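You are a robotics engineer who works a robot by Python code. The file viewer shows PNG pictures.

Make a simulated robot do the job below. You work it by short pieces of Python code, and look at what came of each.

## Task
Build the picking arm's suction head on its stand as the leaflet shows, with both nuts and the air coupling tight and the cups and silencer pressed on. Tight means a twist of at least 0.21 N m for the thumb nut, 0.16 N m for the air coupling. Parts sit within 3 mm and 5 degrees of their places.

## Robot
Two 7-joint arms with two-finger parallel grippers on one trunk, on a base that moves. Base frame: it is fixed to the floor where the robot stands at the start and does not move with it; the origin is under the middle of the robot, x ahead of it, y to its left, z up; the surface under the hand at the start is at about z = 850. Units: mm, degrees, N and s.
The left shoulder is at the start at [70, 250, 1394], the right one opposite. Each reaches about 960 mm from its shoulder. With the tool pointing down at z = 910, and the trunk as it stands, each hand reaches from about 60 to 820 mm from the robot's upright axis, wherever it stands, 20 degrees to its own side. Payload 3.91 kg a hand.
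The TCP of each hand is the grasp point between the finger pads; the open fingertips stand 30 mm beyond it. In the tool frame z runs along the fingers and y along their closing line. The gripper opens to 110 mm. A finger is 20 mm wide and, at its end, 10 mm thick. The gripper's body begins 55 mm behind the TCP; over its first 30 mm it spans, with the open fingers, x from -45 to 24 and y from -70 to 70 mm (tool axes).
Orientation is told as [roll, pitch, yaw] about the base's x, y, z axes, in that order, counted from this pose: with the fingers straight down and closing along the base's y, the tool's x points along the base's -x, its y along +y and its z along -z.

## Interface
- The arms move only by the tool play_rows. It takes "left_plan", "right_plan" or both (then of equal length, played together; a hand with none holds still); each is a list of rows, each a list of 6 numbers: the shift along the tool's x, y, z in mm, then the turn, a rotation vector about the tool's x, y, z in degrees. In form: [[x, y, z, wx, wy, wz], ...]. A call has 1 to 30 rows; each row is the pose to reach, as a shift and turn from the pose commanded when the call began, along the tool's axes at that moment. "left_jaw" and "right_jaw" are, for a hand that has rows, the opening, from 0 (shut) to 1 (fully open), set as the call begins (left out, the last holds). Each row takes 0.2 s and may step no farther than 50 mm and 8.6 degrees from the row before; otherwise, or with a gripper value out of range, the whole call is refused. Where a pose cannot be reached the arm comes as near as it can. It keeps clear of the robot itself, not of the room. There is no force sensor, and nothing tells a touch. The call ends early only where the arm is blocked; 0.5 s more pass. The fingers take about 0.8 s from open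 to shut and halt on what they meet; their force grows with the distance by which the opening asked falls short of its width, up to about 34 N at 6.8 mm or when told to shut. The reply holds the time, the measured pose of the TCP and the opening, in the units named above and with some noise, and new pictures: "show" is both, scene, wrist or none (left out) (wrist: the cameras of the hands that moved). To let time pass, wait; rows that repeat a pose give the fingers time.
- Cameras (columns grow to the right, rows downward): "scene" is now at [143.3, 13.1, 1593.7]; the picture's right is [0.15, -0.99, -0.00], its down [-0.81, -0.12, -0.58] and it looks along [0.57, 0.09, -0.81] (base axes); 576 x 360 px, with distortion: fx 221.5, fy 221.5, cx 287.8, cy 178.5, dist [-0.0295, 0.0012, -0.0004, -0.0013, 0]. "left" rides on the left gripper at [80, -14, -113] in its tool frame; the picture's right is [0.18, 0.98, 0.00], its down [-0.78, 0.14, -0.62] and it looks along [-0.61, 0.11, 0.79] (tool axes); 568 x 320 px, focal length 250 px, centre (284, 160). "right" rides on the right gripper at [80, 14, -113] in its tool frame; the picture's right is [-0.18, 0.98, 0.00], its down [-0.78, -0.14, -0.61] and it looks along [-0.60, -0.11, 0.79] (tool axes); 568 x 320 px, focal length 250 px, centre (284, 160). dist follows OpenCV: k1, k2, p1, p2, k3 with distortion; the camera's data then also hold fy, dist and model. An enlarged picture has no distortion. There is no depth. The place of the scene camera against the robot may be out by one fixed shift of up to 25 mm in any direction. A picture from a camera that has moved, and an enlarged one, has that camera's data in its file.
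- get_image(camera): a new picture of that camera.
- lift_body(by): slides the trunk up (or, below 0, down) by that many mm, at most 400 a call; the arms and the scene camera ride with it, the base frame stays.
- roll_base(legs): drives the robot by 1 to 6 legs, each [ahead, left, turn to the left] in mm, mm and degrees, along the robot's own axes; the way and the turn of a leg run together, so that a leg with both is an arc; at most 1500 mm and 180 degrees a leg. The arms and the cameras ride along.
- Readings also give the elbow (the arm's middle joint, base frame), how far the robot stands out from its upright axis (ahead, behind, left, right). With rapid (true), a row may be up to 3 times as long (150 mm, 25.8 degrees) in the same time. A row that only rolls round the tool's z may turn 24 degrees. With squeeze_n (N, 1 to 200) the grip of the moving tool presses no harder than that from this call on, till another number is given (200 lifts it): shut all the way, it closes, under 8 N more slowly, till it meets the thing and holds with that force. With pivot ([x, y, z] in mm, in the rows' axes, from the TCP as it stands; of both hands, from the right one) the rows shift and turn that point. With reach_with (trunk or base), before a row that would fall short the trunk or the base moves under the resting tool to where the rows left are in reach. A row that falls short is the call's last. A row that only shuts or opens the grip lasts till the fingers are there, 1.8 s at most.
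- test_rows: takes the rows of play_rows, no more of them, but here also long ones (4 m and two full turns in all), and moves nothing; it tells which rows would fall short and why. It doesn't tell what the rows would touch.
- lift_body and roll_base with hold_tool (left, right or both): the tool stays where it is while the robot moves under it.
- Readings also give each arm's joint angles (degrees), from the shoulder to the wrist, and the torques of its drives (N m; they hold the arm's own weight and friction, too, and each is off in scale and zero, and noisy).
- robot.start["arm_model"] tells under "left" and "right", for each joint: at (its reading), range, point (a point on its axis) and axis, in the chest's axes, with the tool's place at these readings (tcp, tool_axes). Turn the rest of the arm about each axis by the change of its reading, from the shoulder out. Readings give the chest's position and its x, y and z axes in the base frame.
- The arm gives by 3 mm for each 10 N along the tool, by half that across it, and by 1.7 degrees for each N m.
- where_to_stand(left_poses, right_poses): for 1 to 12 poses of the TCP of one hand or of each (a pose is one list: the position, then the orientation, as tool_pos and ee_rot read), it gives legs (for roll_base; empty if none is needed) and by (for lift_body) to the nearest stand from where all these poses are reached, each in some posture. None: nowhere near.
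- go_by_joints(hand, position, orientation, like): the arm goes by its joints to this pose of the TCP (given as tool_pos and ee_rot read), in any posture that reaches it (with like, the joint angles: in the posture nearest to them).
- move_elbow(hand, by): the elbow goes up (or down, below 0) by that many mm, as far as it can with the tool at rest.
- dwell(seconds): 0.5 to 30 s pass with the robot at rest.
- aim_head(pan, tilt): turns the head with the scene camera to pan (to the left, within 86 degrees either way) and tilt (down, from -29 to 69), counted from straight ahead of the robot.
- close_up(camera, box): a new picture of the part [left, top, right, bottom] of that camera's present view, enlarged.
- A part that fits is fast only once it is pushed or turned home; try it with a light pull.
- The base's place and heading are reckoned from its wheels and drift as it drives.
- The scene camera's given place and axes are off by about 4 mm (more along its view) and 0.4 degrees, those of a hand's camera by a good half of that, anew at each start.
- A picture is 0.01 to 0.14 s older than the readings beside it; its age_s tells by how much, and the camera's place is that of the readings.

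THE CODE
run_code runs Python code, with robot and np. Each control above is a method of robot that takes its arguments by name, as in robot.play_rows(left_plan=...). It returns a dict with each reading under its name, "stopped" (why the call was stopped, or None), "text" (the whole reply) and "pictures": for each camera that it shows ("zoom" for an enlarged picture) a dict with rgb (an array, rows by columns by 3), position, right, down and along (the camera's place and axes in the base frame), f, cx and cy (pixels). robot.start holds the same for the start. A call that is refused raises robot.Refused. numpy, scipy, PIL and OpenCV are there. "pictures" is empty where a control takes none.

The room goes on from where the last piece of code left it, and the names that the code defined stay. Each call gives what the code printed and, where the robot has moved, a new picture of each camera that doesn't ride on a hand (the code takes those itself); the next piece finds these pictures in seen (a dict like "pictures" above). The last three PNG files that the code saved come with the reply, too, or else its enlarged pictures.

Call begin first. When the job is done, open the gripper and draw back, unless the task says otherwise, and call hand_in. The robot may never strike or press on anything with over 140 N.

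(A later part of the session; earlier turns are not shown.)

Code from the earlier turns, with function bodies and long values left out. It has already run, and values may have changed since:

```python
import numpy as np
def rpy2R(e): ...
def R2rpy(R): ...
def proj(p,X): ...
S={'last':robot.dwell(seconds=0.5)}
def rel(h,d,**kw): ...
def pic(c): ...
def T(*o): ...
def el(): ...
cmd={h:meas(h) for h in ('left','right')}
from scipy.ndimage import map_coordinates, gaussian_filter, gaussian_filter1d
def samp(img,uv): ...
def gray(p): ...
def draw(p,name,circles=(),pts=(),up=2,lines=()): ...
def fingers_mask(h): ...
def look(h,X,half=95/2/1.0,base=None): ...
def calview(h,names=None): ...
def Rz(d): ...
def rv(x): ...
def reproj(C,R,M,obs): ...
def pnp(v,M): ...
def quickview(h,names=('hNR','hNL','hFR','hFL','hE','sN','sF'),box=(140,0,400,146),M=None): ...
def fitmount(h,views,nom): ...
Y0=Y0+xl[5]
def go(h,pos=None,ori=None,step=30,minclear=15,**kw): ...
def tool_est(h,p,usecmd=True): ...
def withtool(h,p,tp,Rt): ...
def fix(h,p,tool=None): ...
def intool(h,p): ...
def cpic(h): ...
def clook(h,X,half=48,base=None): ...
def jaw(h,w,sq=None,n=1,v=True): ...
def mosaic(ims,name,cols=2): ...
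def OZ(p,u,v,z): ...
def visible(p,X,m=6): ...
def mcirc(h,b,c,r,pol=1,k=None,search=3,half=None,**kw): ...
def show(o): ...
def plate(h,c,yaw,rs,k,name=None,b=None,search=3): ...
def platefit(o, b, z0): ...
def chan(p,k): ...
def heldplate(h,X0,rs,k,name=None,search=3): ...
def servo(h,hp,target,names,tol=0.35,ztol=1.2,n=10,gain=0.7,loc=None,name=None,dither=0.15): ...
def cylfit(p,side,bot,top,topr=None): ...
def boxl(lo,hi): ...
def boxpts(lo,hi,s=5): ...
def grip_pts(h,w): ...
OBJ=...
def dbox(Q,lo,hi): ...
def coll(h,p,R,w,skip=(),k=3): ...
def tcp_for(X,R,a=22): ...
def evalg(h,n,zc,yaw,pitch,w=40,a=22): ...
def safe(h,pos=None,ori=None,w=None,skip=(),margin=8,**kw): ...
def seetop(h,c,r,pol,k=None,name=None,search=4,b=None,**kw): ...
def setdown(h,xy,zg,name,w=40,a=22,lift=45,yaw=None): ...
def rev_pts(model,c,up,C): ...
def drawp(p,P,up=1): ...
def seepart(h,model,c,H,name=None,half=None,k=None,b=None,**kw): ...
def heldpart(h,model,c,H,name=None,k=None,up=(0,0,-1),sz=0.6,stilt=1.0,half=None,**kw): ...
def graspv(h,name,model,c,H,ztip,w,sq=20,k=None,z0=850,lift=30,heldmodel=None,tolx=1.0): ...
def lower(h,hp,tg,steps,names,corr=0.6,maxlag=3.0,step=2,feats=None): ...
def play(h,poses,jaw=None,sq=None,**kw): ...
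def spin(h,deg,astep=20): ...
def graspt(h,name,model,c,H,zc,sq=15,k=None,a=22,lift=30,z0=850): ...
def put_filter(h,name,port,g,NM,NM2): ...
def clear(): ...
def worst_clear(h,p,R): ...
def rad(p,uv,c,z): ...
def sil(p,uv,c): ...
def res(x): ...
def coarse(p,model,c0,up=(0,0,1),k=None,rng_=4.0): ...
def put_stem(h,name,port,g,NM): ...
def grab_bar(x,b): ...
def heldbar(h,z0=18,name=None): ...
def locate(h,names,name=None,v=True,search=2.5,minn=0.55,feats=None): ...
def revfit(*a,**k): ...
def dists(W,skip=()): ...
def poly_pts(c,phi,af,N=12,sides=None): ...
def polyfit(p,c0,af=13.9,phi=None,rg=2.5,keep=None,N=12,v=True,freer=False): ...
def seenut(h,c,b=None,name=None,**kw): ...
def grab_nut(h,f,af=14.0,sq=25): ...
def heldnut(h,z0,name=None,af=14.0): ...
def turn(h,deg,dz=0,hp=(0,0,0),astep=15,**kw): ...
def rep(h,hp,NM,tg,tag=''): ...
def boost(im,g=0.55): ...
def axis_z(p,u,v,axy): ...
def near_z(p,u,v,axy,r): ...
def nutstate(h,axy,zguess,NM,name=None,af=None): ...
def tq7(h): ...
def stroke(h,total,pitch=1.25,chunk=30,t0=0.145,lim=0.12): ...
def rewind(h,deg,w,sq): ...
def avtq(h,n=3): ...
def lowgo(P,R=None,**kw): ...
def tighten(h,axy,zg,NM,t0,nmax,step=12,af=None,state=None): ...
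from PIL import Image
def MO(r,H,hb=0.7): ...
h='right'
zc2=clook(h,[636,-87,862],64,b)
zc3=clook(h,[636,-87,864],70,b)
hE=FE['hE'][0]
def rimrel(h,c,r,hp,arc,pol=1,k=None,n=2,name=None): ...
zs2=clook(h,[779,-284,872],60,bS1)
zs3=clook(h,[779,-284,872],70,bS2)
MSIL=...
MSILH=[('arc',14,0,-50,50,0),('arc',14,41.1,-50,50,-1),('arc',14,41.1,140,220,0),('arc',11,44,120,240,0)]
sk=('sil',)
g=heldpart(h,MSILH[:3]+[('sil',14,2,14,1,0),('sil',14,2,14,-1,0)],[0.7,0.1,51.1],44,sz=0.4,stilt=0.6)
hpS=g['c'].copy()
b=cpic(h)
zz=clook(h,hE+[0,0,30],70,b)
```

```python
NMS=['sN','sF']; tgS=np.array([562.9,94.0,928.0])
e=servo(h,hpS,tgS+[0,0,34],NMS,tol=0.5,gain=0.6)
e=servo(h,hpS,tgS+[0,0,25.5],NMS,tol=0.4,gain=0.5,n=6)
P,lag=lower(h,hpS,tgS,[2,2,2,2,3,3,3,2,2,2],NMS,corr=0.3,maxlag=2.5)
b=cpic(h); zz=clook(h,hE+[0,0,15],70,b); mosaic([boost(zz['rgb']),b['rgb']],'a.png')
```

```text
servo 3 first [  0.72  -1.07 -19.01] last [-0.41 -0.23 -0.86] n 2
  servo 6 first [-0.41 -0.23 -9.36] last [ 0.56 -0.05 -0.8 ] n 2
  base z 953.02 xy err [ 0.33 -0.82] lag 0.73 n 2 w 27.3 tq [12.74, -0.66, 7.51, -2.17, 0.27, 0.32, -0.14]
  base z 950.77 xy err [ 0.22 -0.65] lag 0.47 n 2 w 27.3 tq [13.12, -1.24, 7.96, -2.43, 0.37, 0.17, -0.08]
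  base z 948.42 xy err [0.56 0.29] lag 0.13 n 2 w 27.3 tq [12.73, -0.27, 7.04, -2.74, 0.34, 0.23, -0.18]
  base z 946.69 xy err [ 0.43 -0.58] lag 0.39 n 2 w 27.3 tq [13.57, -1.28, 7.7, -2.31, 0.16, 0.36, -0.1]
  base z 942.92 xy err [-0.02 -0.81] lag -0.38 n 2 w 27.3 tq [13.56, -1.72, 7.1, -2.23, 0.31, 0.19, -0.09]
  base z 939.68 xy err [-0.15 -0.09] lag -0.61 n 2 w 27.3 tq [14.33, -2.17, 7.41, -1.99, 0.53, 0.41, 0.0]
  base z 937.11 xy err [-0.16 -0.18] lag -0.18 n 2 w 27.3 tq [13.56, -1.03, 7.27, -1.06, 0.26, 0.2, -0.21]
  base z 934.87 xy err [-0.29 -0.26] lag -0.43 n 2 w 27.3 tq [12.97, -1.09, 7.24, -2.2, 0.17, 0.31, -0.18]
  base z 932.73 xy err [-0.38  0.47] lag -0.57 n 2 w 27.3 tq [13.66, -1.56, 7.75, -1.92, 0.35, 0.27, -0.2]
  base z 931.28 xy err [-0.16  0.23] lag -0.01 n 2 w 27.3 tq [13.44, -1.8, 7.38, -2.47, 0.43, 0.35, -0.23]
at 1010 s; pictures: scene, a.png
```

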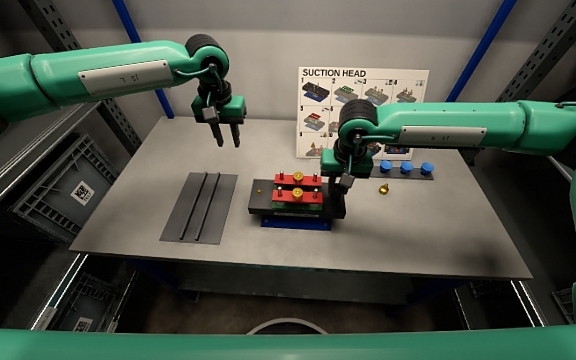

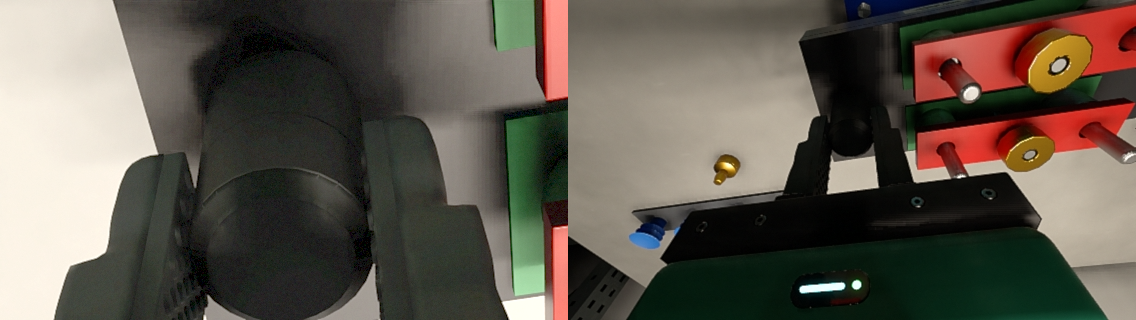

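```python
jaw(h,0,sq=200,v=False)
MSILT=[('arc',14,41.1,-50,50,-1),('arc',11,44,-50,50,0),('arc',14,41.1,140,220,0)]
def press(h,hp,names,steps,model=None,H=None,k=None,maxlag=12,off=None):
    tp,Rt=locate(h,names,v=False); off=cmd[h][0][2]-tp[2] if off is None else off; hp=np.array(hp,float)
    for dz in steps:
        rel(h,[0,0,-dz],step=2,v=False)
        tp,Rt=locate(h,names,v=False); lag=tp[2]+off-cmd[h][0][2]
        if model is not None:
            g=heldpart(h,model,hp,H,k=k,sz=2,stilt=0.3,sxy=0.15,v=False); hq=g['c']
        else: hq=hp
        P=tp+Rt@hq
        print(f'  base {P} lag {lag:.2f} held {hq} n {S["nloc"]} w {S["last"][h+"_width"]} tq {S["last"][h+"_joint torques"]}')
        if lag>maxlag: break
    return off,lag
off,lag=press(h,hpS,NMS,[1.5]*8,MSILT,44)
b=cpic(h); zz=clook(h,hE+[0,0,15],70,b); mosaic([boost(zz['rgb']),b['rgb']],'a.png')
```

```text
base [562.46  92.66 929.41] lag -0.27 held [ 1.34 -0.87 51.08] n 2 w 27.2 tq [13.58, -1.15, 7.87, -2.37, 0.27, 0.23, -0.22]
  base [562.57  93.18 928.59] lag 0.78 held [ 1.   -0.54 51.45] n 2 w 27.2 tq [12.46, -1.37, 7.01, -2.11, 0.43, -0.07, -0.18]
  base [562.32  93.18 928.85] lag 2.19 held [ 1.3  -0.61 51.09] n 2 w 27.2 tq [11.23, -1.24, 4.99, 0.14, 0.95, 0.07, -0.11]
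  base [562.53  93.22 928.7 ] lag 3.78 held [ 1.08 -0.5  51.33] n 2 w 27.2 tq [11.21, -1.76, 4.59, -1.91, 0.69, 0.13, -0.21]
  base [562.13  93.14 929.12] lag 5.26 held [ 1.45 -0.61 50.9 ] n 2 w 27.2 tq [9.41, -2.49, 2.6, -2.16, 0.22, -0.15, -0.26]
  base [562.49  93.11 928.93] lag 6.92 held [ 1.11 -0.52 51.25] n 2 w 27.2 tq [8.3, -2.4, 1.24, -3.25, 0.11, -0.37, -0.23]
  base [562.27  93.07 929.17] lag 8.34 held [ 1.37 -0.64 50.93] n 2 w 27.2 tq [8.02, -2.23, 1.66, -4.03, 0.11, -0.55, -0.23]
  base [562.19  93.03 929.24] lag 9.80 held [ 1.4  -0.72 50.81] n 2 w 27.2 tq [6.86, -2.52, -0.58, -3.64, 0.02, -0.71, -0.25]
at 1014 s; pictures: scene, a.png
```

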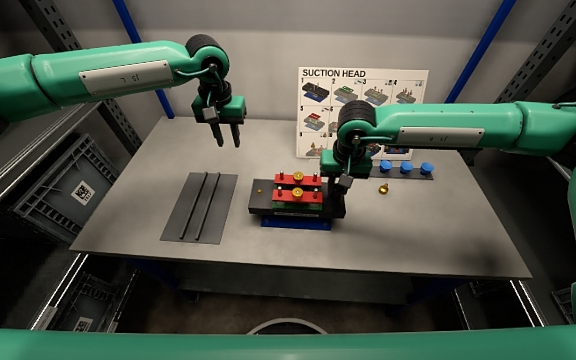

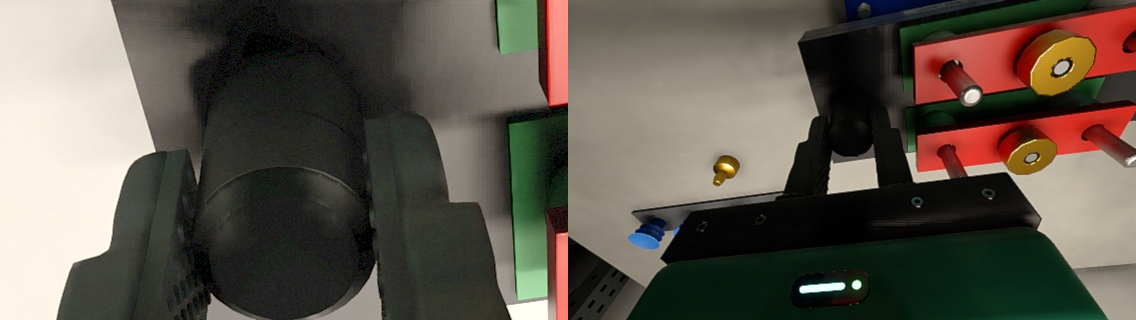

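```python
off,lag=press(h,hpS,NMS,[-5,-4.5,-1,-1,-1],MSILT,44,off=off,maxlag=99)
```

```text
base [562.57  93.21 928.92] lag 4.72 held [ 1.18 -0.73 51.06] n 2 w 27.2 tq [11.0, -2.06, 3.15, -3.15, 0.27, -0.05, -0.17]
  base [562.78  93.33 928.59] lag 0.17 held [ 0.97 -0.61 51.34] n 2 w 27.2 tq [13.0, -0.28, 7.36, 0.39, 1.28, 0.4, -0.17]
  base [562.65  93.18 928.67] lag -0.90 held [ 1.1  -0.81 51.18] n 2 w 27.2 tq [15.01, -0.38, 7.73, 0.26, 1.23, 0.71, -0.1]
  base [562.51  93.1  928.85] lag -1.80 held [ 1.15 -0.83 51.1 ] n 2 w 27.2 tq [15.86, -0.96, 9.53, -1.45, 0.53, 0.88, -0.22]
  base [562.33  93.08 932.83] lag 1.18 held [ 1.15 -0.81 51.11] n 2 w 27.2 tq [12.66, -1.88, 7.12, -2.37, 0.43, 0.26, -0.21]
at 1017 s; pictures: scene, 3787_zoom.png, 3788_zoom.png, 3790_zoom.png
```

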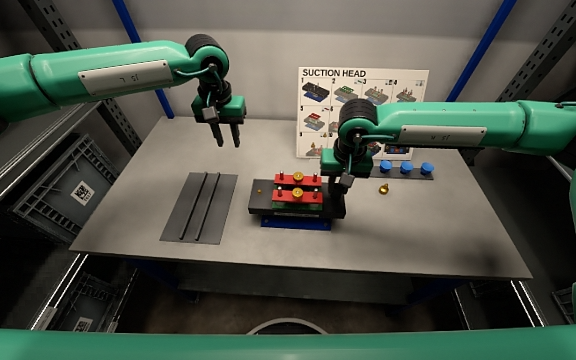

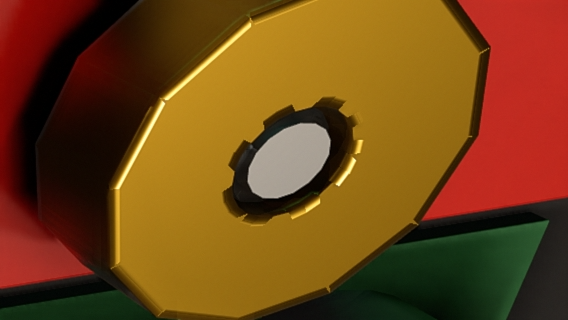

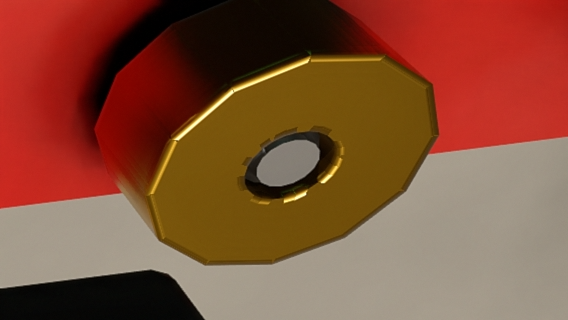

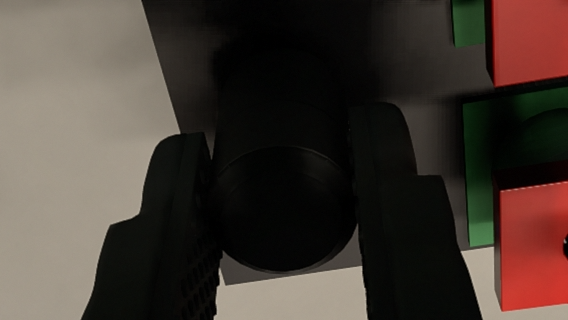

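```python
off,lag=press(h,hpS,NMS,[2,2,2,2,2,2,1.5],MSILT,44,off=off,maxlag=9)
off,lag=press(h,hpS,NMS,[-(lag-0.4)/2,-(lag-0.4)/2],MSILT,44,off=off,maxlag=99)
off,lag=press(h,hpS,NMS,[-(lag+0.8)],MSILT,44,off=off,maxlag=99)
b=cpic(h); zz=clook(h,hE+[0,0,15],70,b); mosaic([boost(zz['rgb']),b['rgb']],'a.png')
```

```text
base [561.7   92.95 930.22] lag 0.60 held [ 1.12 -0.8  51.14] n 2 w 27.2 tq [13.77, -1.33, 7.06, -1.95, 0.18, 0.26, -0.29]
  base [562.08  93.62 929.38] lag 1.27 held [ 0.96 -0.07 50.65] n 2 w 27.2 tq [12.02, -2.01, 6.45, -2.75, 0.07, 0.31, -0.11]
  base [561.94  92.9  928.74] lag 3.24 held [ 1.03 -0.8  51.26] n 2 w 27.2 tq [11.29, -1.62, 5.03, -2.8, 0.2, 0.06, -0.23]
  base [561.81  92.95 929.05] lag 5.23 held [ 1.26 -0.77 50.94] n 2 w 27.2 tq [10.43, -2.37, 2.69, -2.87, 0.19, -0.17, -0.19]
  base [561.96  92.9  928.83] lag 7.21 held [ 1.11 -0.83 51.14] n 2 w 27.2 tq [8.63, -2.39, 1.63, -3.52, -0.03, -0.28, -0.27]
  base [562.3   93.69 929.21] lag 9.10 held [ 0.94 -0.11 50.65] n 2 w 27.2 tq [7.43, -3.17, -0.4, -4.16, -0.28, 0.14, -0.2]
  base [562.15  93.54 929.28] lag 4.94 held [ 0.93 -0.16 50.77] n 2 w 27.2 tq [10.98, -1.75, 3.82, -3.73, -0.64, -0.07, -0.19]
  base [561.89  93.18 929.03] lag 0.59 held [ 1.21 -0.59 51.02] n 2 w 27.2 tq [13.64, -0.66, 7.14, -2.4, 0.36, 0.26, -0.21]
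  base [562.26  93.23 929.98] lag 0.27 held [ 1.11 -0.56 51.15] n 2 w 27.2 tq [13.34, -0.03, 8.37, -1.37, 0.5, 0.38, -0.1]
at 1022 s; pictures: scene, a.png
```

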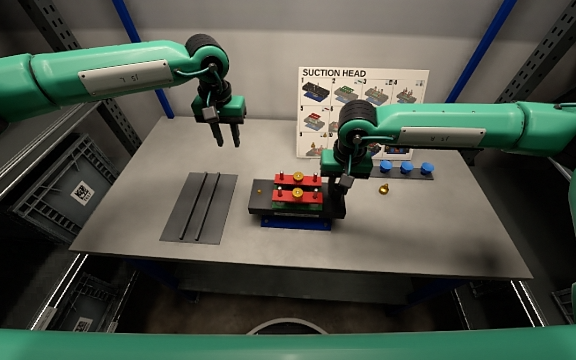

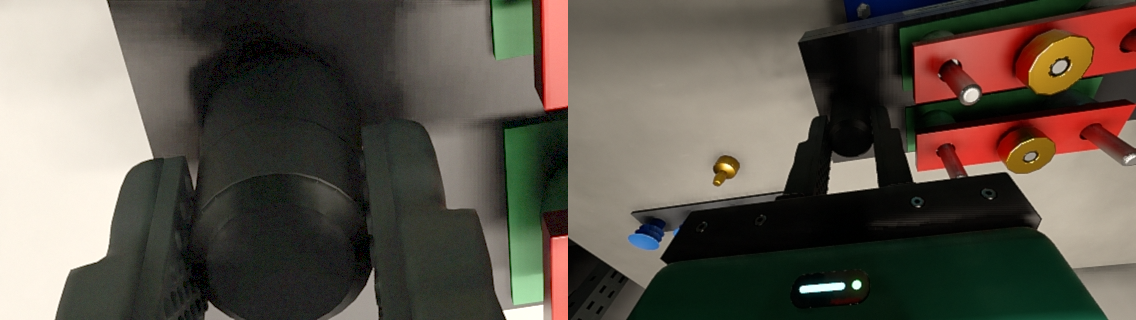

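```python
def probe(h,hp,names,steps,off,maxlag=99,minlag=-99):
    for dz in steps:
        rel(h,[0,0,-dz],step=2,v=False)
        tp,Rt=locate(h,names,v=False); lag=tp[2]+off-cmd[h][0][2]; P=tp+Rt@hp
        print(f'  base {P} lag {lag:.2f} tilt {R2rpy(Rt)[:2]} cmdxy-off {(cmd[h][0]-tp)[:2]} n {S["nloc"]} tq {np.round(S["last"][h+"_joint torques"],2)}')
        if lag>maxlag or lag<minlag: break
    return lag
lag=probe(h,hpS,NMS,[-0.8,-0.8,-0.8],off,minlag=-1.0)
b=cpic(h); zz=clook(h,hE+[0,0,15],70,b); mosaic([boost(zz['rgb']),b['rgb']],'a.png')
```

```text
base [562.92  93.02 930.31] lag -0.40 tilt [ 0.21 -0.24] cmdxy-off [0.38 1.35] n 2 tq [13.55 -0.7   7.53 -1.34  0.52  0.33 -0.21]
  base [562.84  93.98 931.89] lag 0.38 tilt [ 0.14 -0.21] cmdxy-off [0.42 0.32] n 2 tq [13.46 -0.75  7.4  -1.94  0.58  0.38 -0.24]
  base [562.85  93.93 931.78] lag -0.53 tilt [ 0.15 -0.21] cmdxy-off [0.42 0.38] n 2 tq [13.48 -0.89  7.34 -1.41  0.4   0.4  -0.16]
at 1023 s; pictures: scene, a.png
```

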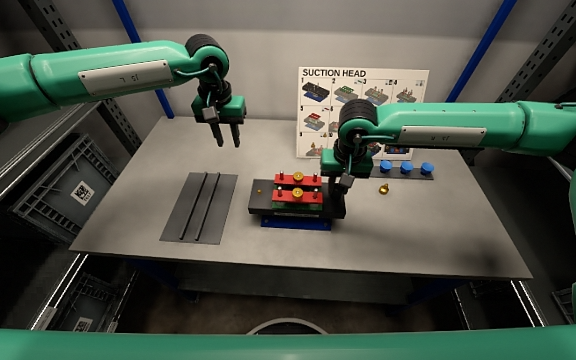

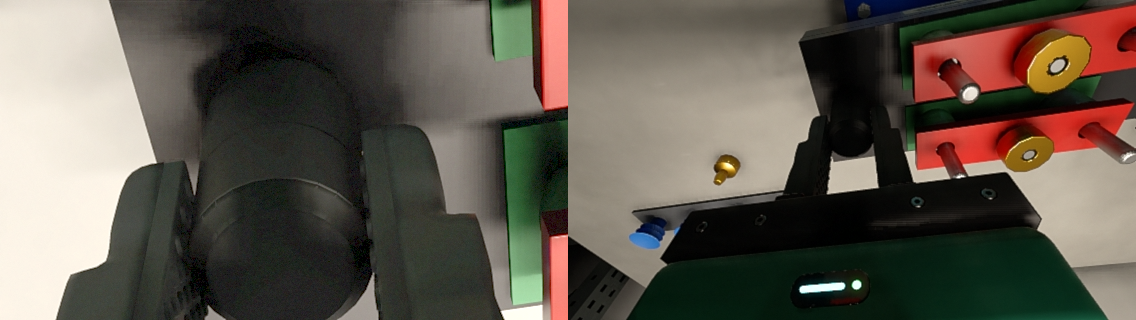

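```python
rel(h,[0,0,12],step=3,v=False); rel(h,[0,0,40],step=6,v=False)
b=cpic(h); zz=clook(h,hE+[0,0,30],70,b)
g=heldpart(h,MSILH[:3]+[('sil',14,2,14,1,0),('sil',14,2,14,-1,0)],hpS,44,sz=0.4,stilt=0.6)
s=robot.close_up(camera='scene',box=[300,150,380,230])['pictures']['zoom']['rgb']
mosaic([boost(zz['rgb']),boost(g['im']),b['rgb'],s],'a.png')
```

```text
fit [ 0.85 -0.04 50.91] tilt [-0.12 -0.08] inl 0.93 [(-0.04, 1.0), (0.01, 1.0), (-0.1, 0.9), (0.14, 1.0), (0.17, 0.8)]
at 1026 s; pictures: scene, a.png
```

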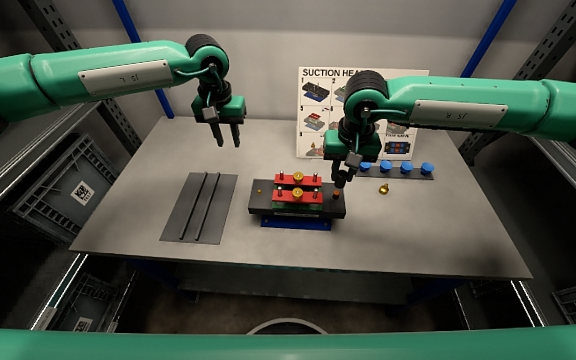

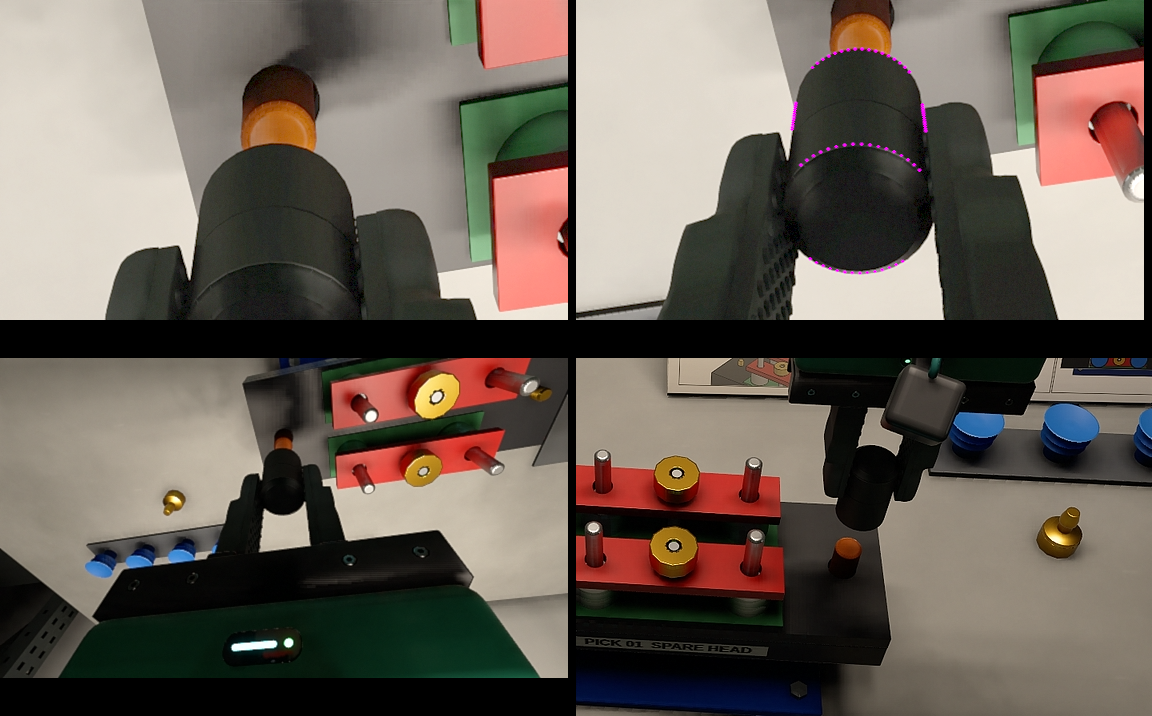

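```python
hpS=np.array([0.8,0.05,50.95])
e=servo(h,hpS,[562.7,93.6,960],NMS,tol=0.6,gain=0.6,n=5)
P,lag=lower(h,hpS,[562.7,93.6],[4,3,3,3,4,4,4,3],NMS,corr=0.3,maxlag=2.5)
e=servo(h,hpS,[562.8,93.9,931.5],NMS,tol=0.3,gain=0.5,n=8)
tp,Rt=locate(h,NMS); off2=cmd[h][0][2]-tp[2]; print(off,off2)
lag=probe(h,hpS,NMS,[1.5]*10,off2,maxlag=9.5)
mosaic([cpic(h)['rgb']],'a.png')
```

```text
servo 3 first [  0.37   0.46 -25.15] last [ 0.44 -0.4   1.2 ] n 2
  base z 955.31 xy err [ 0.51 -0.27] lag 0.50 n 2 w 27.2 tq [14.13, -1.77, 6.68, -2.43, 0.3, 0.14, -0.16]
  base z 952.23 xy err [ 0.25 -0.4 ] lag 0.42 n 2 w 27.2 tq [13.23, -1.4, 6.95, -1.84, 0.14, 0.14, -0.18]
  base z 949.84 xy err [ 1.09 -0.09] lag 1.03 n 2 w 27.2 tq [13.04, 0.37, 7.19, -2.08, 0.31, 0.19, -0.13]
  base z 947.15 xy err [ 0.58 -0.17] lag 1.34 n 2 w 27.2 tq [13.15, -1.88, 7.08, -2.01, 0.18, 0.24, -0.28]
  base z 942.03 xy err [ 1.16 -0.38] lag 0.23 n 2 w 27.2 tq [13.09, -0.56, 7.55, -1.8, 0.22, 0.29, -0.1]
  base z 938.04 xy err [ 0.23 -0.12] lag 0.24 n 2 w 27.2 tq [13.29, -0.38, 7.41, -2.08, 0.18, 0.18, -0.19]
  base z 934.55 xy err [0.33 0.25] lag 0.74 n 2 w 27.2 tq [13.2, -1.27, 7.42, -1.99, 0.34, 0.28, -0.19]
  base z 931.61 xy err [0.08 0.31] lag 0.81 n 2 w 27.2 tq [12.6, -0.21, 7.3, -1.55, 0.24, 0.24, -0.32]
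  servo 8 first [ 0.18  0.61 -0.11] last [-0.62  0.25  0.43] n 2
  loc ['sN', 'sF'] tool [564.03  93.33 982.02] vs est [ 0.2  -0.63 -0.18 -0.    0.01 -0.02] res [0.2 0.4]
-2.708531605016219 -2.8483727717234615
  base [563.54  93.64 929.4 ] lag -0.17 tilt [ 0.18 -0.22] cmdxy-off [0.48 1.07] n 2 tq [13.37 -2.53  7.62 -1.73  0.3   0.23 -0.17]
  base [563.19  94.11 928.83] lag 0.77 tilt [ 0.17 -0.27] cmdxy-off [0.88 0.58] n 2 tq [12.15 -0.66  7.04 -3.77 -0.22  0.06 -0.26]
  base [563.04  94.06 928.83] lag 2.27 tilt [ 0.16 -0.25] cmdxy-off [1.01 0.62] n 2 tq [11.89 -0.3   6.49 -4.01 -0.57 -0.28 -0.23]
  base [563.04  94.05 928.85] lag 3.78 tilt [ 0.17 -0.26] cmdxy-off [1.01 0.64] n 2 tq [10.9  -2.43  5.28 -4.55 -0.63 -0.3  -0.28]
  base [563.06  94.07 928.83] lag 5.26 tilt [ 0.16 -0.26] cmdxy-off [0.99 0.61] n 2 tq [10.71 -1.99  4.41 -4.48 -0.44 -0.3  -0.29]
  base [563.05  94.07 928.83] lag 6.76 tilt [ 0.15 -0.26] cmdxy-off [1.01 0.61] n 2 tq [ 9.58 -3.12  2.46 -4.34 -0.7  -0.64 -0.27]
  base [563.06  94.09 928.8 ] lag 8.24 tilt [ 0.15 -0.26] cmdxy-off [0.99 0.59] n 2 tq [ 8.31 -2.74  0.98 -4.65 -0.69 -0.59 -0.2 ]
  base [563.08  94.11 928.78] lag 9.71 tilt [ 0.14 -0.32] cmdxy-off [1.02 0.56] n 2 tq [ 7.54 -3.13  0.16 -4.88 -0.79 -0.82 -0.24]
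at 1041 s; pictures: scene, a.png
```

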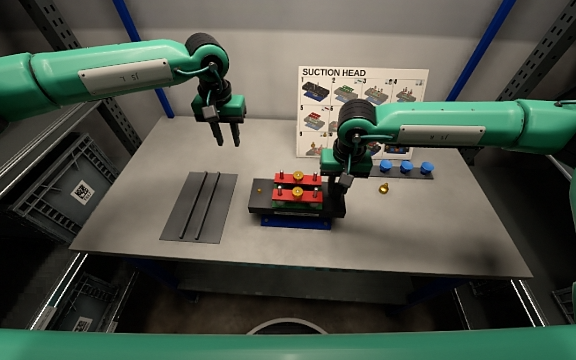

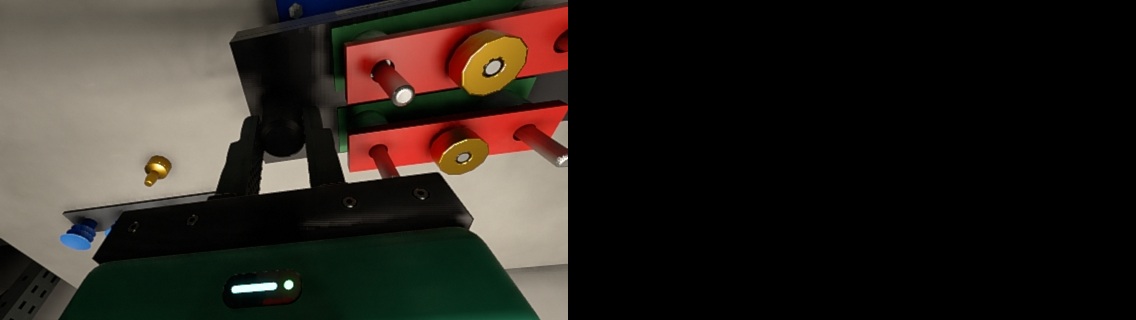

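```python
lag=probe(h,hpS,NMS,[-3.2,-3.2,-(lag-6.4),-0.7,-0.6],off2,minlag=-1.15)
mosaic([cpic(h)['rgb']],'a.png')
```

```text
base [563.03  94.08 928.81] lag 6.55 tilt [ 0.15 -0.26] cmdxy-off [1.02 0.59] n 2 tq [ 9.06 -0.93  1.86 -3.96 -0.78 -0.52 -0.18]
  base [563.07  94.1  928.78] lag 3.31 tilt [ 0.13 -0.32] cmdxy-off [1.03 0.55] n 2 tq [11.64 -2.36  5.18 -2.29  0.22 -0.64 -0.15]
  base [563.14  94.17 928.69] lag -0.09 tilt [ 0.14 -0.31] cmdxy-off [0.95 0.5 ] n 2 tq [13.9  -1.87  8.89 -2.27  0.24 -0.25 -0.03]
  base [563.06  94.13 928.7 ] lag -0.78 tilt [ 0.2  -0.27] cmdxy-off [1.   0.58] n 2 tq [13.71 -0.64  8.51 -1.6   0.33  0.42 -0.21]
  base [563.08  94.09 928.79] lag -1.28 tilt [ 0.19 -0.27] cmdxy-off [0.99 0.62] n 2 tq [14.22  0.17  9.05 -1.3   0.39  0.48  0.01]
at 1044 s; pictures: scene, a.png
```

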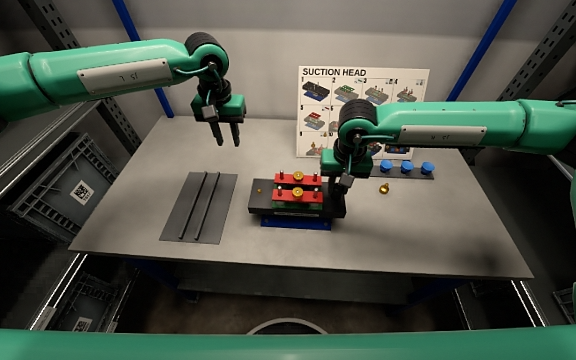

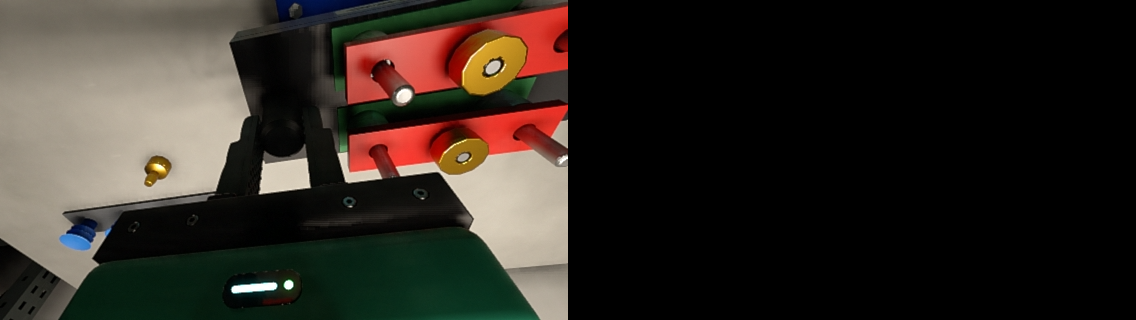

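```python
lag=probe(h,hpS,NMS,[-0.45],off2)
print(avtq(h) if True else '')
if lag<-1.4:
    lag=probe(h,hpS,NMS,[2.7],off2)
    jaw(h,39,v=False)
    rel(h,[0,0,45],step=6,v=False)
    OBJ['sil']=(hE[0],hE[1],14,972)
    b=cpic(h); f=seepart(h,MSIL,[563,94,928],44,b=b,sz=0.01); print(locate(h,NMS)[0]-b['tool'][0])
    s=robot.close_up(camera='scene',box=[300,150,380,230])['pictures']['zoom']['rgb']
    mosaic([boost(f['im']),b['rgb'],s],'a.png')
```

```text
base [563.07  94.1  928.76] lag -1.77 tilt [ 0.23 -0.27] cmdxy-off [1.   0.64] n 2 tq [14.57 -0.18  8.47 -2.68  0.35  0.31 -0.32]
-0.19000000000000003
  base [563.01  94.03 928.9 ] lag 1.07 tilt [ 0.18 -0.24] cmdxy-off [1.03 0.67] n 2 tq [12.53 -1.77  7.69 -4.14 -0.83  0.01 -0.16]
  fit [562.94  93.83 928.  ] tilt [-0.  0.] inl 0.88 [(-0.09, 0.9), (0.02, 1.0), (0.07, 1.0), (-0.04, 1.0), (-0.21, 0.1)]
  loc ['sN', 'sF'] tool [ 562.88   94.69 1023.61] vs est [ 0.35 -0.21 -0.38 -0.01  0.02 -0.03] res [0.5 0.5]
[ 0.35 -0.21 -0.38]
at 1048 s; pictures: scene, a.png
```

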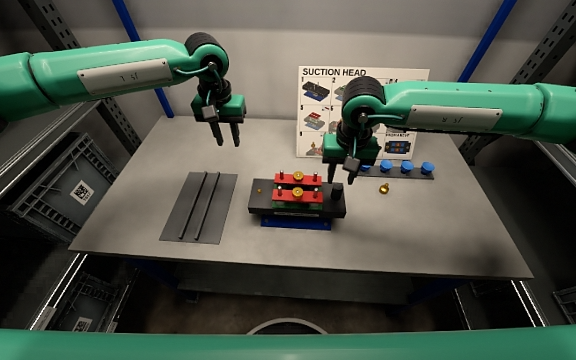

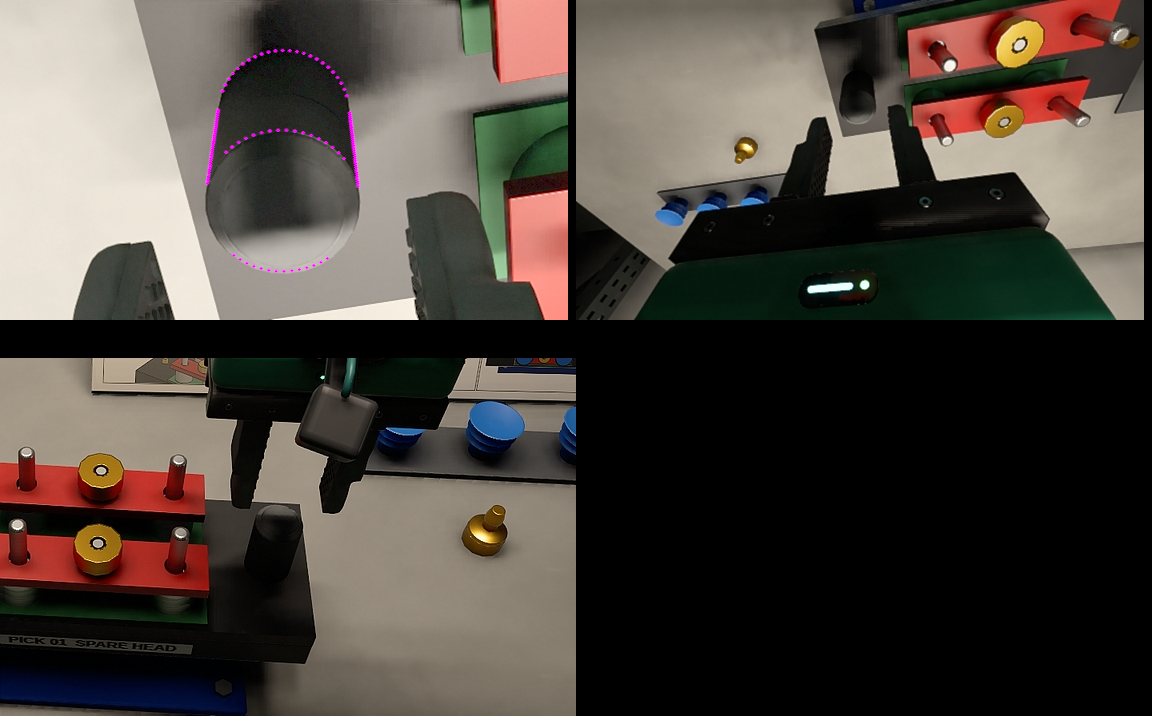

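```python
safe(h,[580,60,1030],step=15,jaw=46)
safe(h,[638,-87,990],[0,0,0],step=25)
safe(h,[638,-87,945],step=15,skip=('coup',))
bC=cpic(h); zc4=clook(h,[638,-87,868],75,bC)
mosaic([zc4['rgb'],bC['rgb']],'a.png'); Image.fromarray(zc4['rgb']).resize((1136,640),Image.LANCZOS).save('b.png'); Image.fromarray(zc2['rgb']).resize((1136,640),Image.LANCZOS).save('c.png')
```

```text
right at [580.9, 60.9, 1032.6] [0.1, -0.1, -3.9] w 45.8 room (21.3, 'finger', 'sil') elb (112, 103) q67 [85.3, -103.4]
right at [637.0, -85.4, 994.6] [0.1, 0.0, -0.2] w 45.8 room (25.4, 'finger', 'sil') elb (112, 34) q67 [82.3, -130.6]
right at [635.8, -88.5, 948.3] [0.1, 0.1, -0.3] w 45.8 room (60.0, 'finger', 'cup2') elb (112, 38) q67 [78.3, -130.8]
at 1053 s; pictures: scene, a.png, b.png, c.png
```

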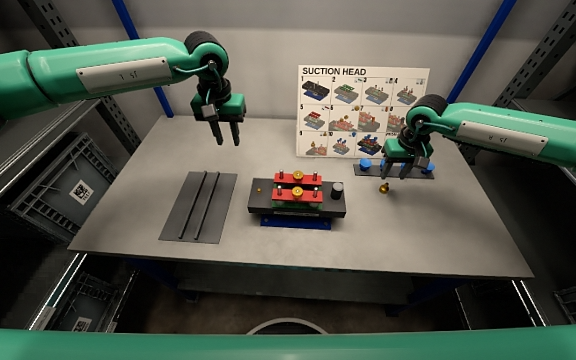

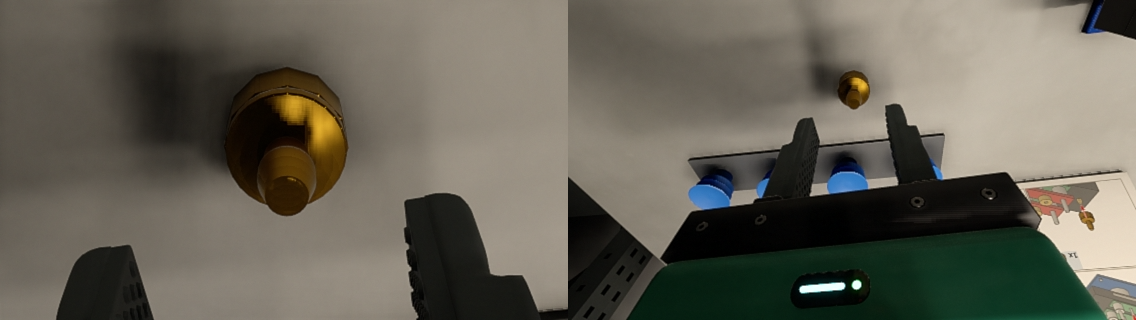

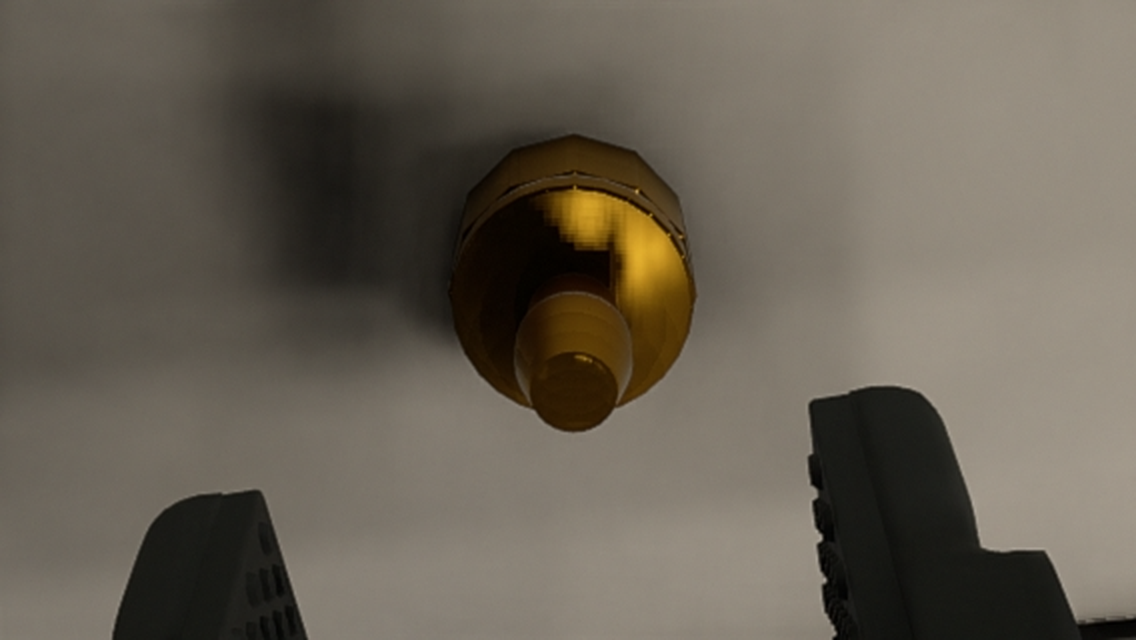

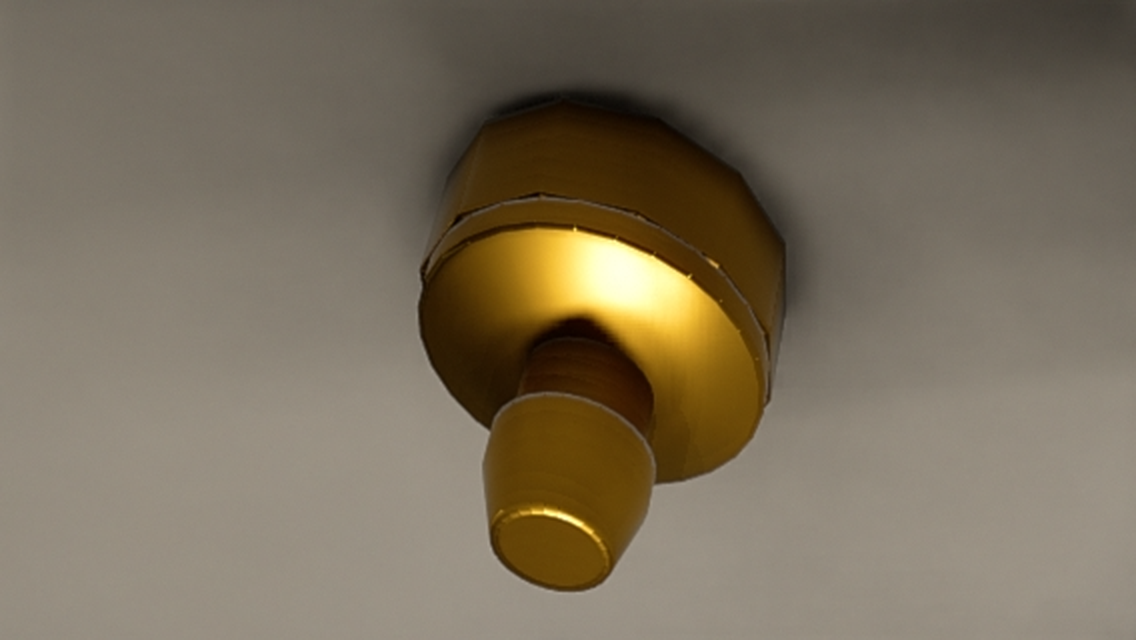

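```python
keepn=lambda z:(lambda P,N:(N@((z['position']-P.mean(0))*[1,1,0]/np.linalg.norm((z['position']-P.mean(0))[:2])))>0.35)
for z_ in (zc2,zc3,zc4):
    for af in (13.9,14.5,15):
        f=polyfit(z_,[637,-86,850],af=af,rg=4,keep=keepn(z_),freer=True)
```

```text
  poly [638.53 -86.22 850.  ] phi 4.4 af 14.39 inl 0.79
  poly [638.56 -86.28 850.  ] phi 3.9 af 14.46 inl 0.75
  poly [638.58 -86.29 850.  ] phi 4.4 af 14.47 inl 0.79
  poly [638.89 -87.82 850.  ] phi 3.4 af 13.65 inl 1.0
  poly [638.92 -87.82 850.  ] phi 3.6 af 13.65 inl 1.0
  poly [639.47 -89.09 850.  ] phi 10.6 af 14.88 inl 0.49
  poly [637.91 -86.44 850.  ] phi 3.6 af 13.66 inl 1.0
  poly [637.79 -86.4  850.  ] phi 3.7 af 13.57 inl 1.0
  poly [637.99 -86.47 850.  ] phi 4.0 af 13.71 inl 1.0
at 1053 s; pictures: none, as the robot has not moved
```

```python
def scanring(z,axy,z0,rs,hs,arc=(-180,174),k=None,top=3):
    g=chan(z,k) if k else np.log(gray(z)+10); g=gaussian_filter(g,0.7); C=z['position']; out=[]
    v=(C-np.r_[axy[:2],0])*[1,1,0]; a0=np.arctan2(v[1],v[0]); th=a0+np.radians(np.arange(arc[0],arc[1]+.1,4)); U=np.c_[np.cos(th),np.sin(th),0*th]
    for r in rs:
        for hh in hs:
            c=np.r_[axy[:2],z0+hh]; d=np.abs(samp(g,proj(z,c+U*(r+.12)))-samp(g,proj(z,c+U*(r-.12)))); out.append((round(np.sqrt(d).mean(),3),round(r,2),round(hh,2)))
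    return sorted(out)[::-1][:top]
for z_,c in ((zc2,None),(zc3,None),(zc4,None)):
    f=polyfit(z_,[638,-86.5,850],af=13.65,phi=3.6,rg=2.5,keep=keepn(z_)); c=f['c']
    print(' rim',scanring(z_,c,850,np.arange(12.8,14.3,.1),np.arange(12,19,.15),(60,130)),scanring(z_,c,850,np.arange(12.8,14.3,.1),np.arange(12,19,.15),(-130,-60)))
    print(' ring',scanring(z_,c,850,np.arange(5.3,7,.1),np.arange(22,33,.2),(-90,90)))
    print(' top',scanring(z_,c,850,np.arange(3.8,5,.1),np.arange(34,44,.2),(110,250)))
print(T((zc2,551,549),(zc4,574,392)),T((zc2,551,549),(zc3,506,442)))
```

```text
poly [638.55 -86.29 850.  ] phi 3.8 af 14.46 inl 0.75
 rim [(np.float64(0.777), np.float64(13.0), np.float64(13.8)), (np.float64(0.764), np.float64(13.0), np.float64(13.95)), (np.float64(0.751), np.float64(12.9), np.float64(14.1))] [(np.float64(0.527), np.float64(14.0), np.float64(13.95)), (np.float64(0.525), np.float64(14.1), np.float64(13.8)), (np.float64(0.524), np.float64(14.2), np.float64(13.5))]
 ring [(np.float64(0.468), np.float64(5.6), np.float64(24.6)), (np.float64(0.462), np.float64(5.7), np.float64(24.6)), (np.float64(0.46), np.float64(5.6), np.float64(24.4))]
 top [(np.float64(0.533), np.float64(3.8), np.float64(36.6)), (np.float64(0.525), np.float64(3.9), np.float64(36.6)), (np.float64(0.52), np.float64(3.8), np.float64(36.8))]
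  poly [638.91 -87.83 850.  ] phi 3.8 af 13.66 inl 1.0
 rim [(np.float64(0.699), np.float64(13.5), np.float64(14.55)), (np.float64(0.695), np.float64(13.5), np.float64(14.7)), (np.float64(0.687), np.float64(13.5), np.float64(14.4))] [(np.float64(0.402), np.float64(13.6), np.float64(14.4)), (np.float64(0.402), np.float64(13.6), np.float64(14.25)), (np.float64(0.398), np.float64(13.2), np.float64(15.6))]
 ring [(np.float64(0.499), np.float64(6.3), np.float64(25.8)), (np.float64(0.496), np.float64(6.2), np.float64(25.6)), (np.float64(0.487), np.float64(6.3), np.float64(25.6))]
 top [(np.float64(0.695), np.float64(4.5), np.float64(36.8)), (np.float64(0.692), np.float64(4.4), np.float64(36.8)), (np.float64(0.691), np.float64(4.6), np.float64(36.6))]
  poly [637.84 -86.43 850.  ] phi 3.9 af 13.61 inl 1.0
 rim [(np.float64(0.51), np.float64(13.4), np.float64(14.7)), (np.float64(0.51), np.float64(13.4), np.float64(14.55)), (np.float64(0.508), np.float64(13.7), np.float64(13.35))] [(np.float64(0.516), np.float64(13.5), np.float64(14.25)), (np.float64(0.515), np.float64(13.7), np.float64(13.5)), (np.float64(0.515), np.float64(13.5), np.float64(14.4))]
 ring [(np.float64(0.54), np.float64(6.2), np.float64(25.4)), (np.float64(0.532), np.float64(6.1), np.float64(25.2)), (np.float64(0.532), np.float64(6.1), np.float64(25.0))]
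 top [(np.float64(0.752), np.float64(4.3), np.float64(37.0)), (np.float64(0.747), np.float64(4.4), np.float64(36.8)), (np.float64(0.747), np.float64(4.2), np.float64(37.2))]
[638.67 -86.29 885.68] [638.94 -86.99 886.02]
at 1053 s; pictures: none, as the robot has not moved
```

```python
MCO=[('arc',13.5,14.3,66,132,0),('arc',13.5,14.3,-132,-66,0),('arc',13.5,14.3,-60,60,0),('arc',6.2,25.2,-90,90,0),('arc',4.35,36.8,110,250,0)]
OBJ['coup']=(638,-86.5,14.2,887)
safe(h,[638,-86.5,925],[0,0,3.8],step=10,skip=('coup',),jaw=42)
for i in range(4):
    b=cpic(h); tp,Rt=b['tool']; z_=clook(h,[638,-86.5,866],85,b); f=polyfit(z_,[638,-86.5,850],af=13.62,phi=3.8,rg=2.5,keep=keepn(z_))
    f2=revfit(z_,MCO,f['c'],sz=0.6)
    d=np.r_[f['c'][:2],850+2+30]-tp; print(' d',d,'yaw',R2rpy(Rt))
    if i>0 and np.linalg.norm(d[:2])<0.8 and abs(d[2])<0.7: break
    if i==3: break
    if i==0: safe(h,cmd[h][0]+d+[0,0,3],step=8,skip=('coup','table'),margin=3)
    else: rel(h,d*0.8,step=3,v=False)
mosaic([drawp(z_,np.r_[f['P'],f2['P']]),b['rgb']],'a.png')
```

```text
right at [637.0, -86.9, 928.9] [-0.3, 0.1, 3.9] w 41.9 room (45.0, 'finger', 'table') elb (112, 40) q67 [76.8, -134.7]
  poly [638.76 -85.74 850.  ] phi 4.2 af 13.61 inl 1.0
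  fit [638.85 -85.7  850.16] tilt [ 0. -0.] inl 0.99 [(-0.04, 0.9), (-0.04, 1.0), (-0.03, 1.0), (0.03, 1.0), (0.02, 1.0)]
 d [  1.85   1.51 -46.69] yaw [-0.27  0.16  3.86]
right at [639.2, -86.4, 883.3] [-0.3, 0.2, 3.8] w 41.9 room (48.4, 'finger', 'cup2') elb (112, 49) q67 [72.9, -134.6]
  poly [638.08 -86.1  850.  ] phi 3.8 af 13.32 inl 0.93
  fit [638.81 -86.12 849.5 ] tilt [ 0. -0.] inl 0.97 [(-0.09, 1.0), (-0.01, 1.0), (0.04, 0.9), (-0.01, 1.0), (0.09, 1.0)]
 d [-1.15  0.2  -0.94] yaw [-0.32  0.21  3.79]
  poly [638.6  -85.91 850.  ] phi 3.5 af 13.4 inl 0.93
  fit [639.27 -85.96 849.58] tilt [ 0. -0.] inl 0.98 [(-0.06, 1.0), (-0.01, 0.8), (0.04, 1.0), (0.04, 1.0), (0.09, 1.0)]
 d [-0.37 -0.15 -0.4 ] yaw [-0.25  0.26  3.82]
at 1056 s; pictures: scene, a.png
```

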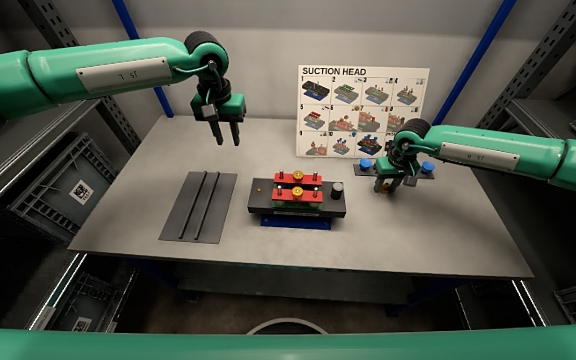

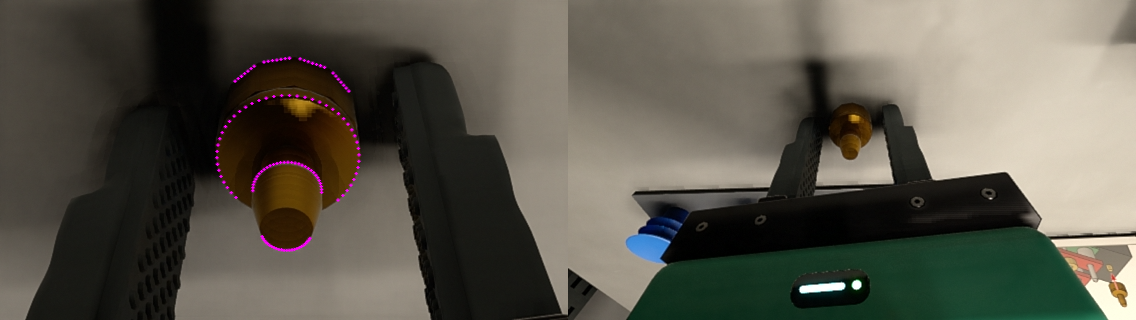

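```python
hp0=Rt.T@(f2['c']-tp); print('before',hp0)
print(jaw(h,0,sq=20,v=False))
rel(h,[0,0,30],step=8,v=False)
MCOH=[('arc',13.5,14.3,-54,54,0),('arc',13.5,14.3,125,150,0),('arc',13.5,14.3,-150,-125,0),('arc',6.2,25.2,-90,90,0),('arc',4.35,36.8,110,250,0)]
g=heldpart(h,MCOH,hp0*[1,0,1],36,stilt=1.0,half=85)
bt=intool(h,pic(h)); zt=clook(h,[0,0,25],85,bt); fp=polyfit(zt,g['c'],af=13.6,phi=0,keep=lambda P,N:N[:,0]>0.4)
mosaic([g['im'],drawp(zt,fp['P'])],'a.png')
for p in [(600,520,1080),(560,560,1100),(620,560,1080),(640,540,1060)]:
    print(p,np.round(worst_clear('left',p,cmd['left'][1])))
print(S['last']['chest position'],clear())
```

```text
before [-0.43 -0.08 32.82]
26.2
  fit [-0.68  0.01 33.15] tilt [-0.09  0.33] inl 0.96 [(-0.01, 1.0), (0.03, 1.0), (0.0, 1.0), (0.04, 0.9), (0.03, 1.0)]
  poly [ 0.27 -0.04 33.15] phi 0.2 af 13.22 inl 0.91
(600, 520, 1080) [ 10. 464.]
(560, 560, 1100) [-15. 433.]
(620, 560, 1080) [  2. 490.]
(640, 540, 1060) [ 16. 505.]
[75.8, 224.2, 1228.7] (112, 41)
at 1058 s; pictures: scene, a.png
```

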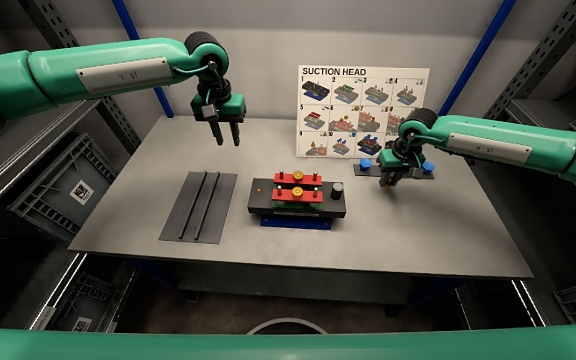

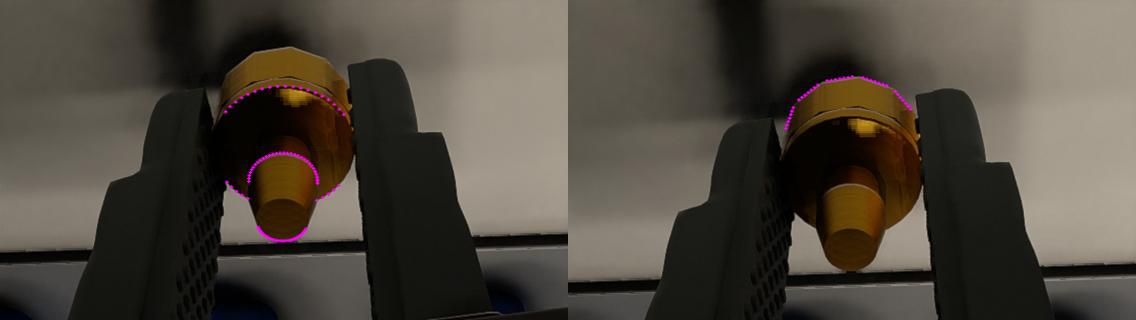

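```python
hpC=np.array([-0.55,0.0,32.9])
for p in [(740,510,1080),(760,500,1080),(780,520,1080)]:
    print(p,np.round(worst_clear('left',p,cmd['left'][1])))
safe('left',[770,500,1080],step=25)
sk=('coup',)
safe(h,[645,-70,960],step=15,skip=sk)
safe(h,[650,20,1060],step=25,skip=sk)
del OBJ['coup']
r=robot.lift_body(by=1375-S['last']['chest position'][2],hold_tool='both'); S['last']=r; print(r['stopped'],r['chest position'],r['right_tool_pos'],r['left_tool_pos'],clear(),r['right_joint angles'])
print(cmd[h][0],cmd['left'][0])
```

```text
(740, 510, 1080) [ 76. 603.]
(760, 500, 1080) [ 93. 622.]
(780, 520, 1080) [ 98. 643.]
left at [767.8, 501.0, 1080.5] [0.0, 0.0, -3.6] w 33.5 room (109.7, 'finger', 'stand') elb (100, 41) q67 [90.1, -145.7]
right at [643.4, -71.1, 963.8] [-0.2, -0.1, 3.8] w 26.2 room (40.4, 'finger', 'table') elb (98, 45) q67 [80.1, -133.3]
right at [647.8, 21.5, 1064.3] [-0.3, -0.1, 3.8] w 26.2 room (70.4, 'finger', 'cup2') elb (96, 96) q67 [89.0, -123.6]
None [77.5, 225.5, 1373.4] [648.2, 19.9, 1062.6] [769.8, 502.9, 1079.8] (104, 105) [84.3, 42.9, -100.1, 102.0, -97.5, 77.2, -123.4]
[ 650.   20. 1060.] [ 770.  500. 1080.]
at 1066 s; pictures: scene
```

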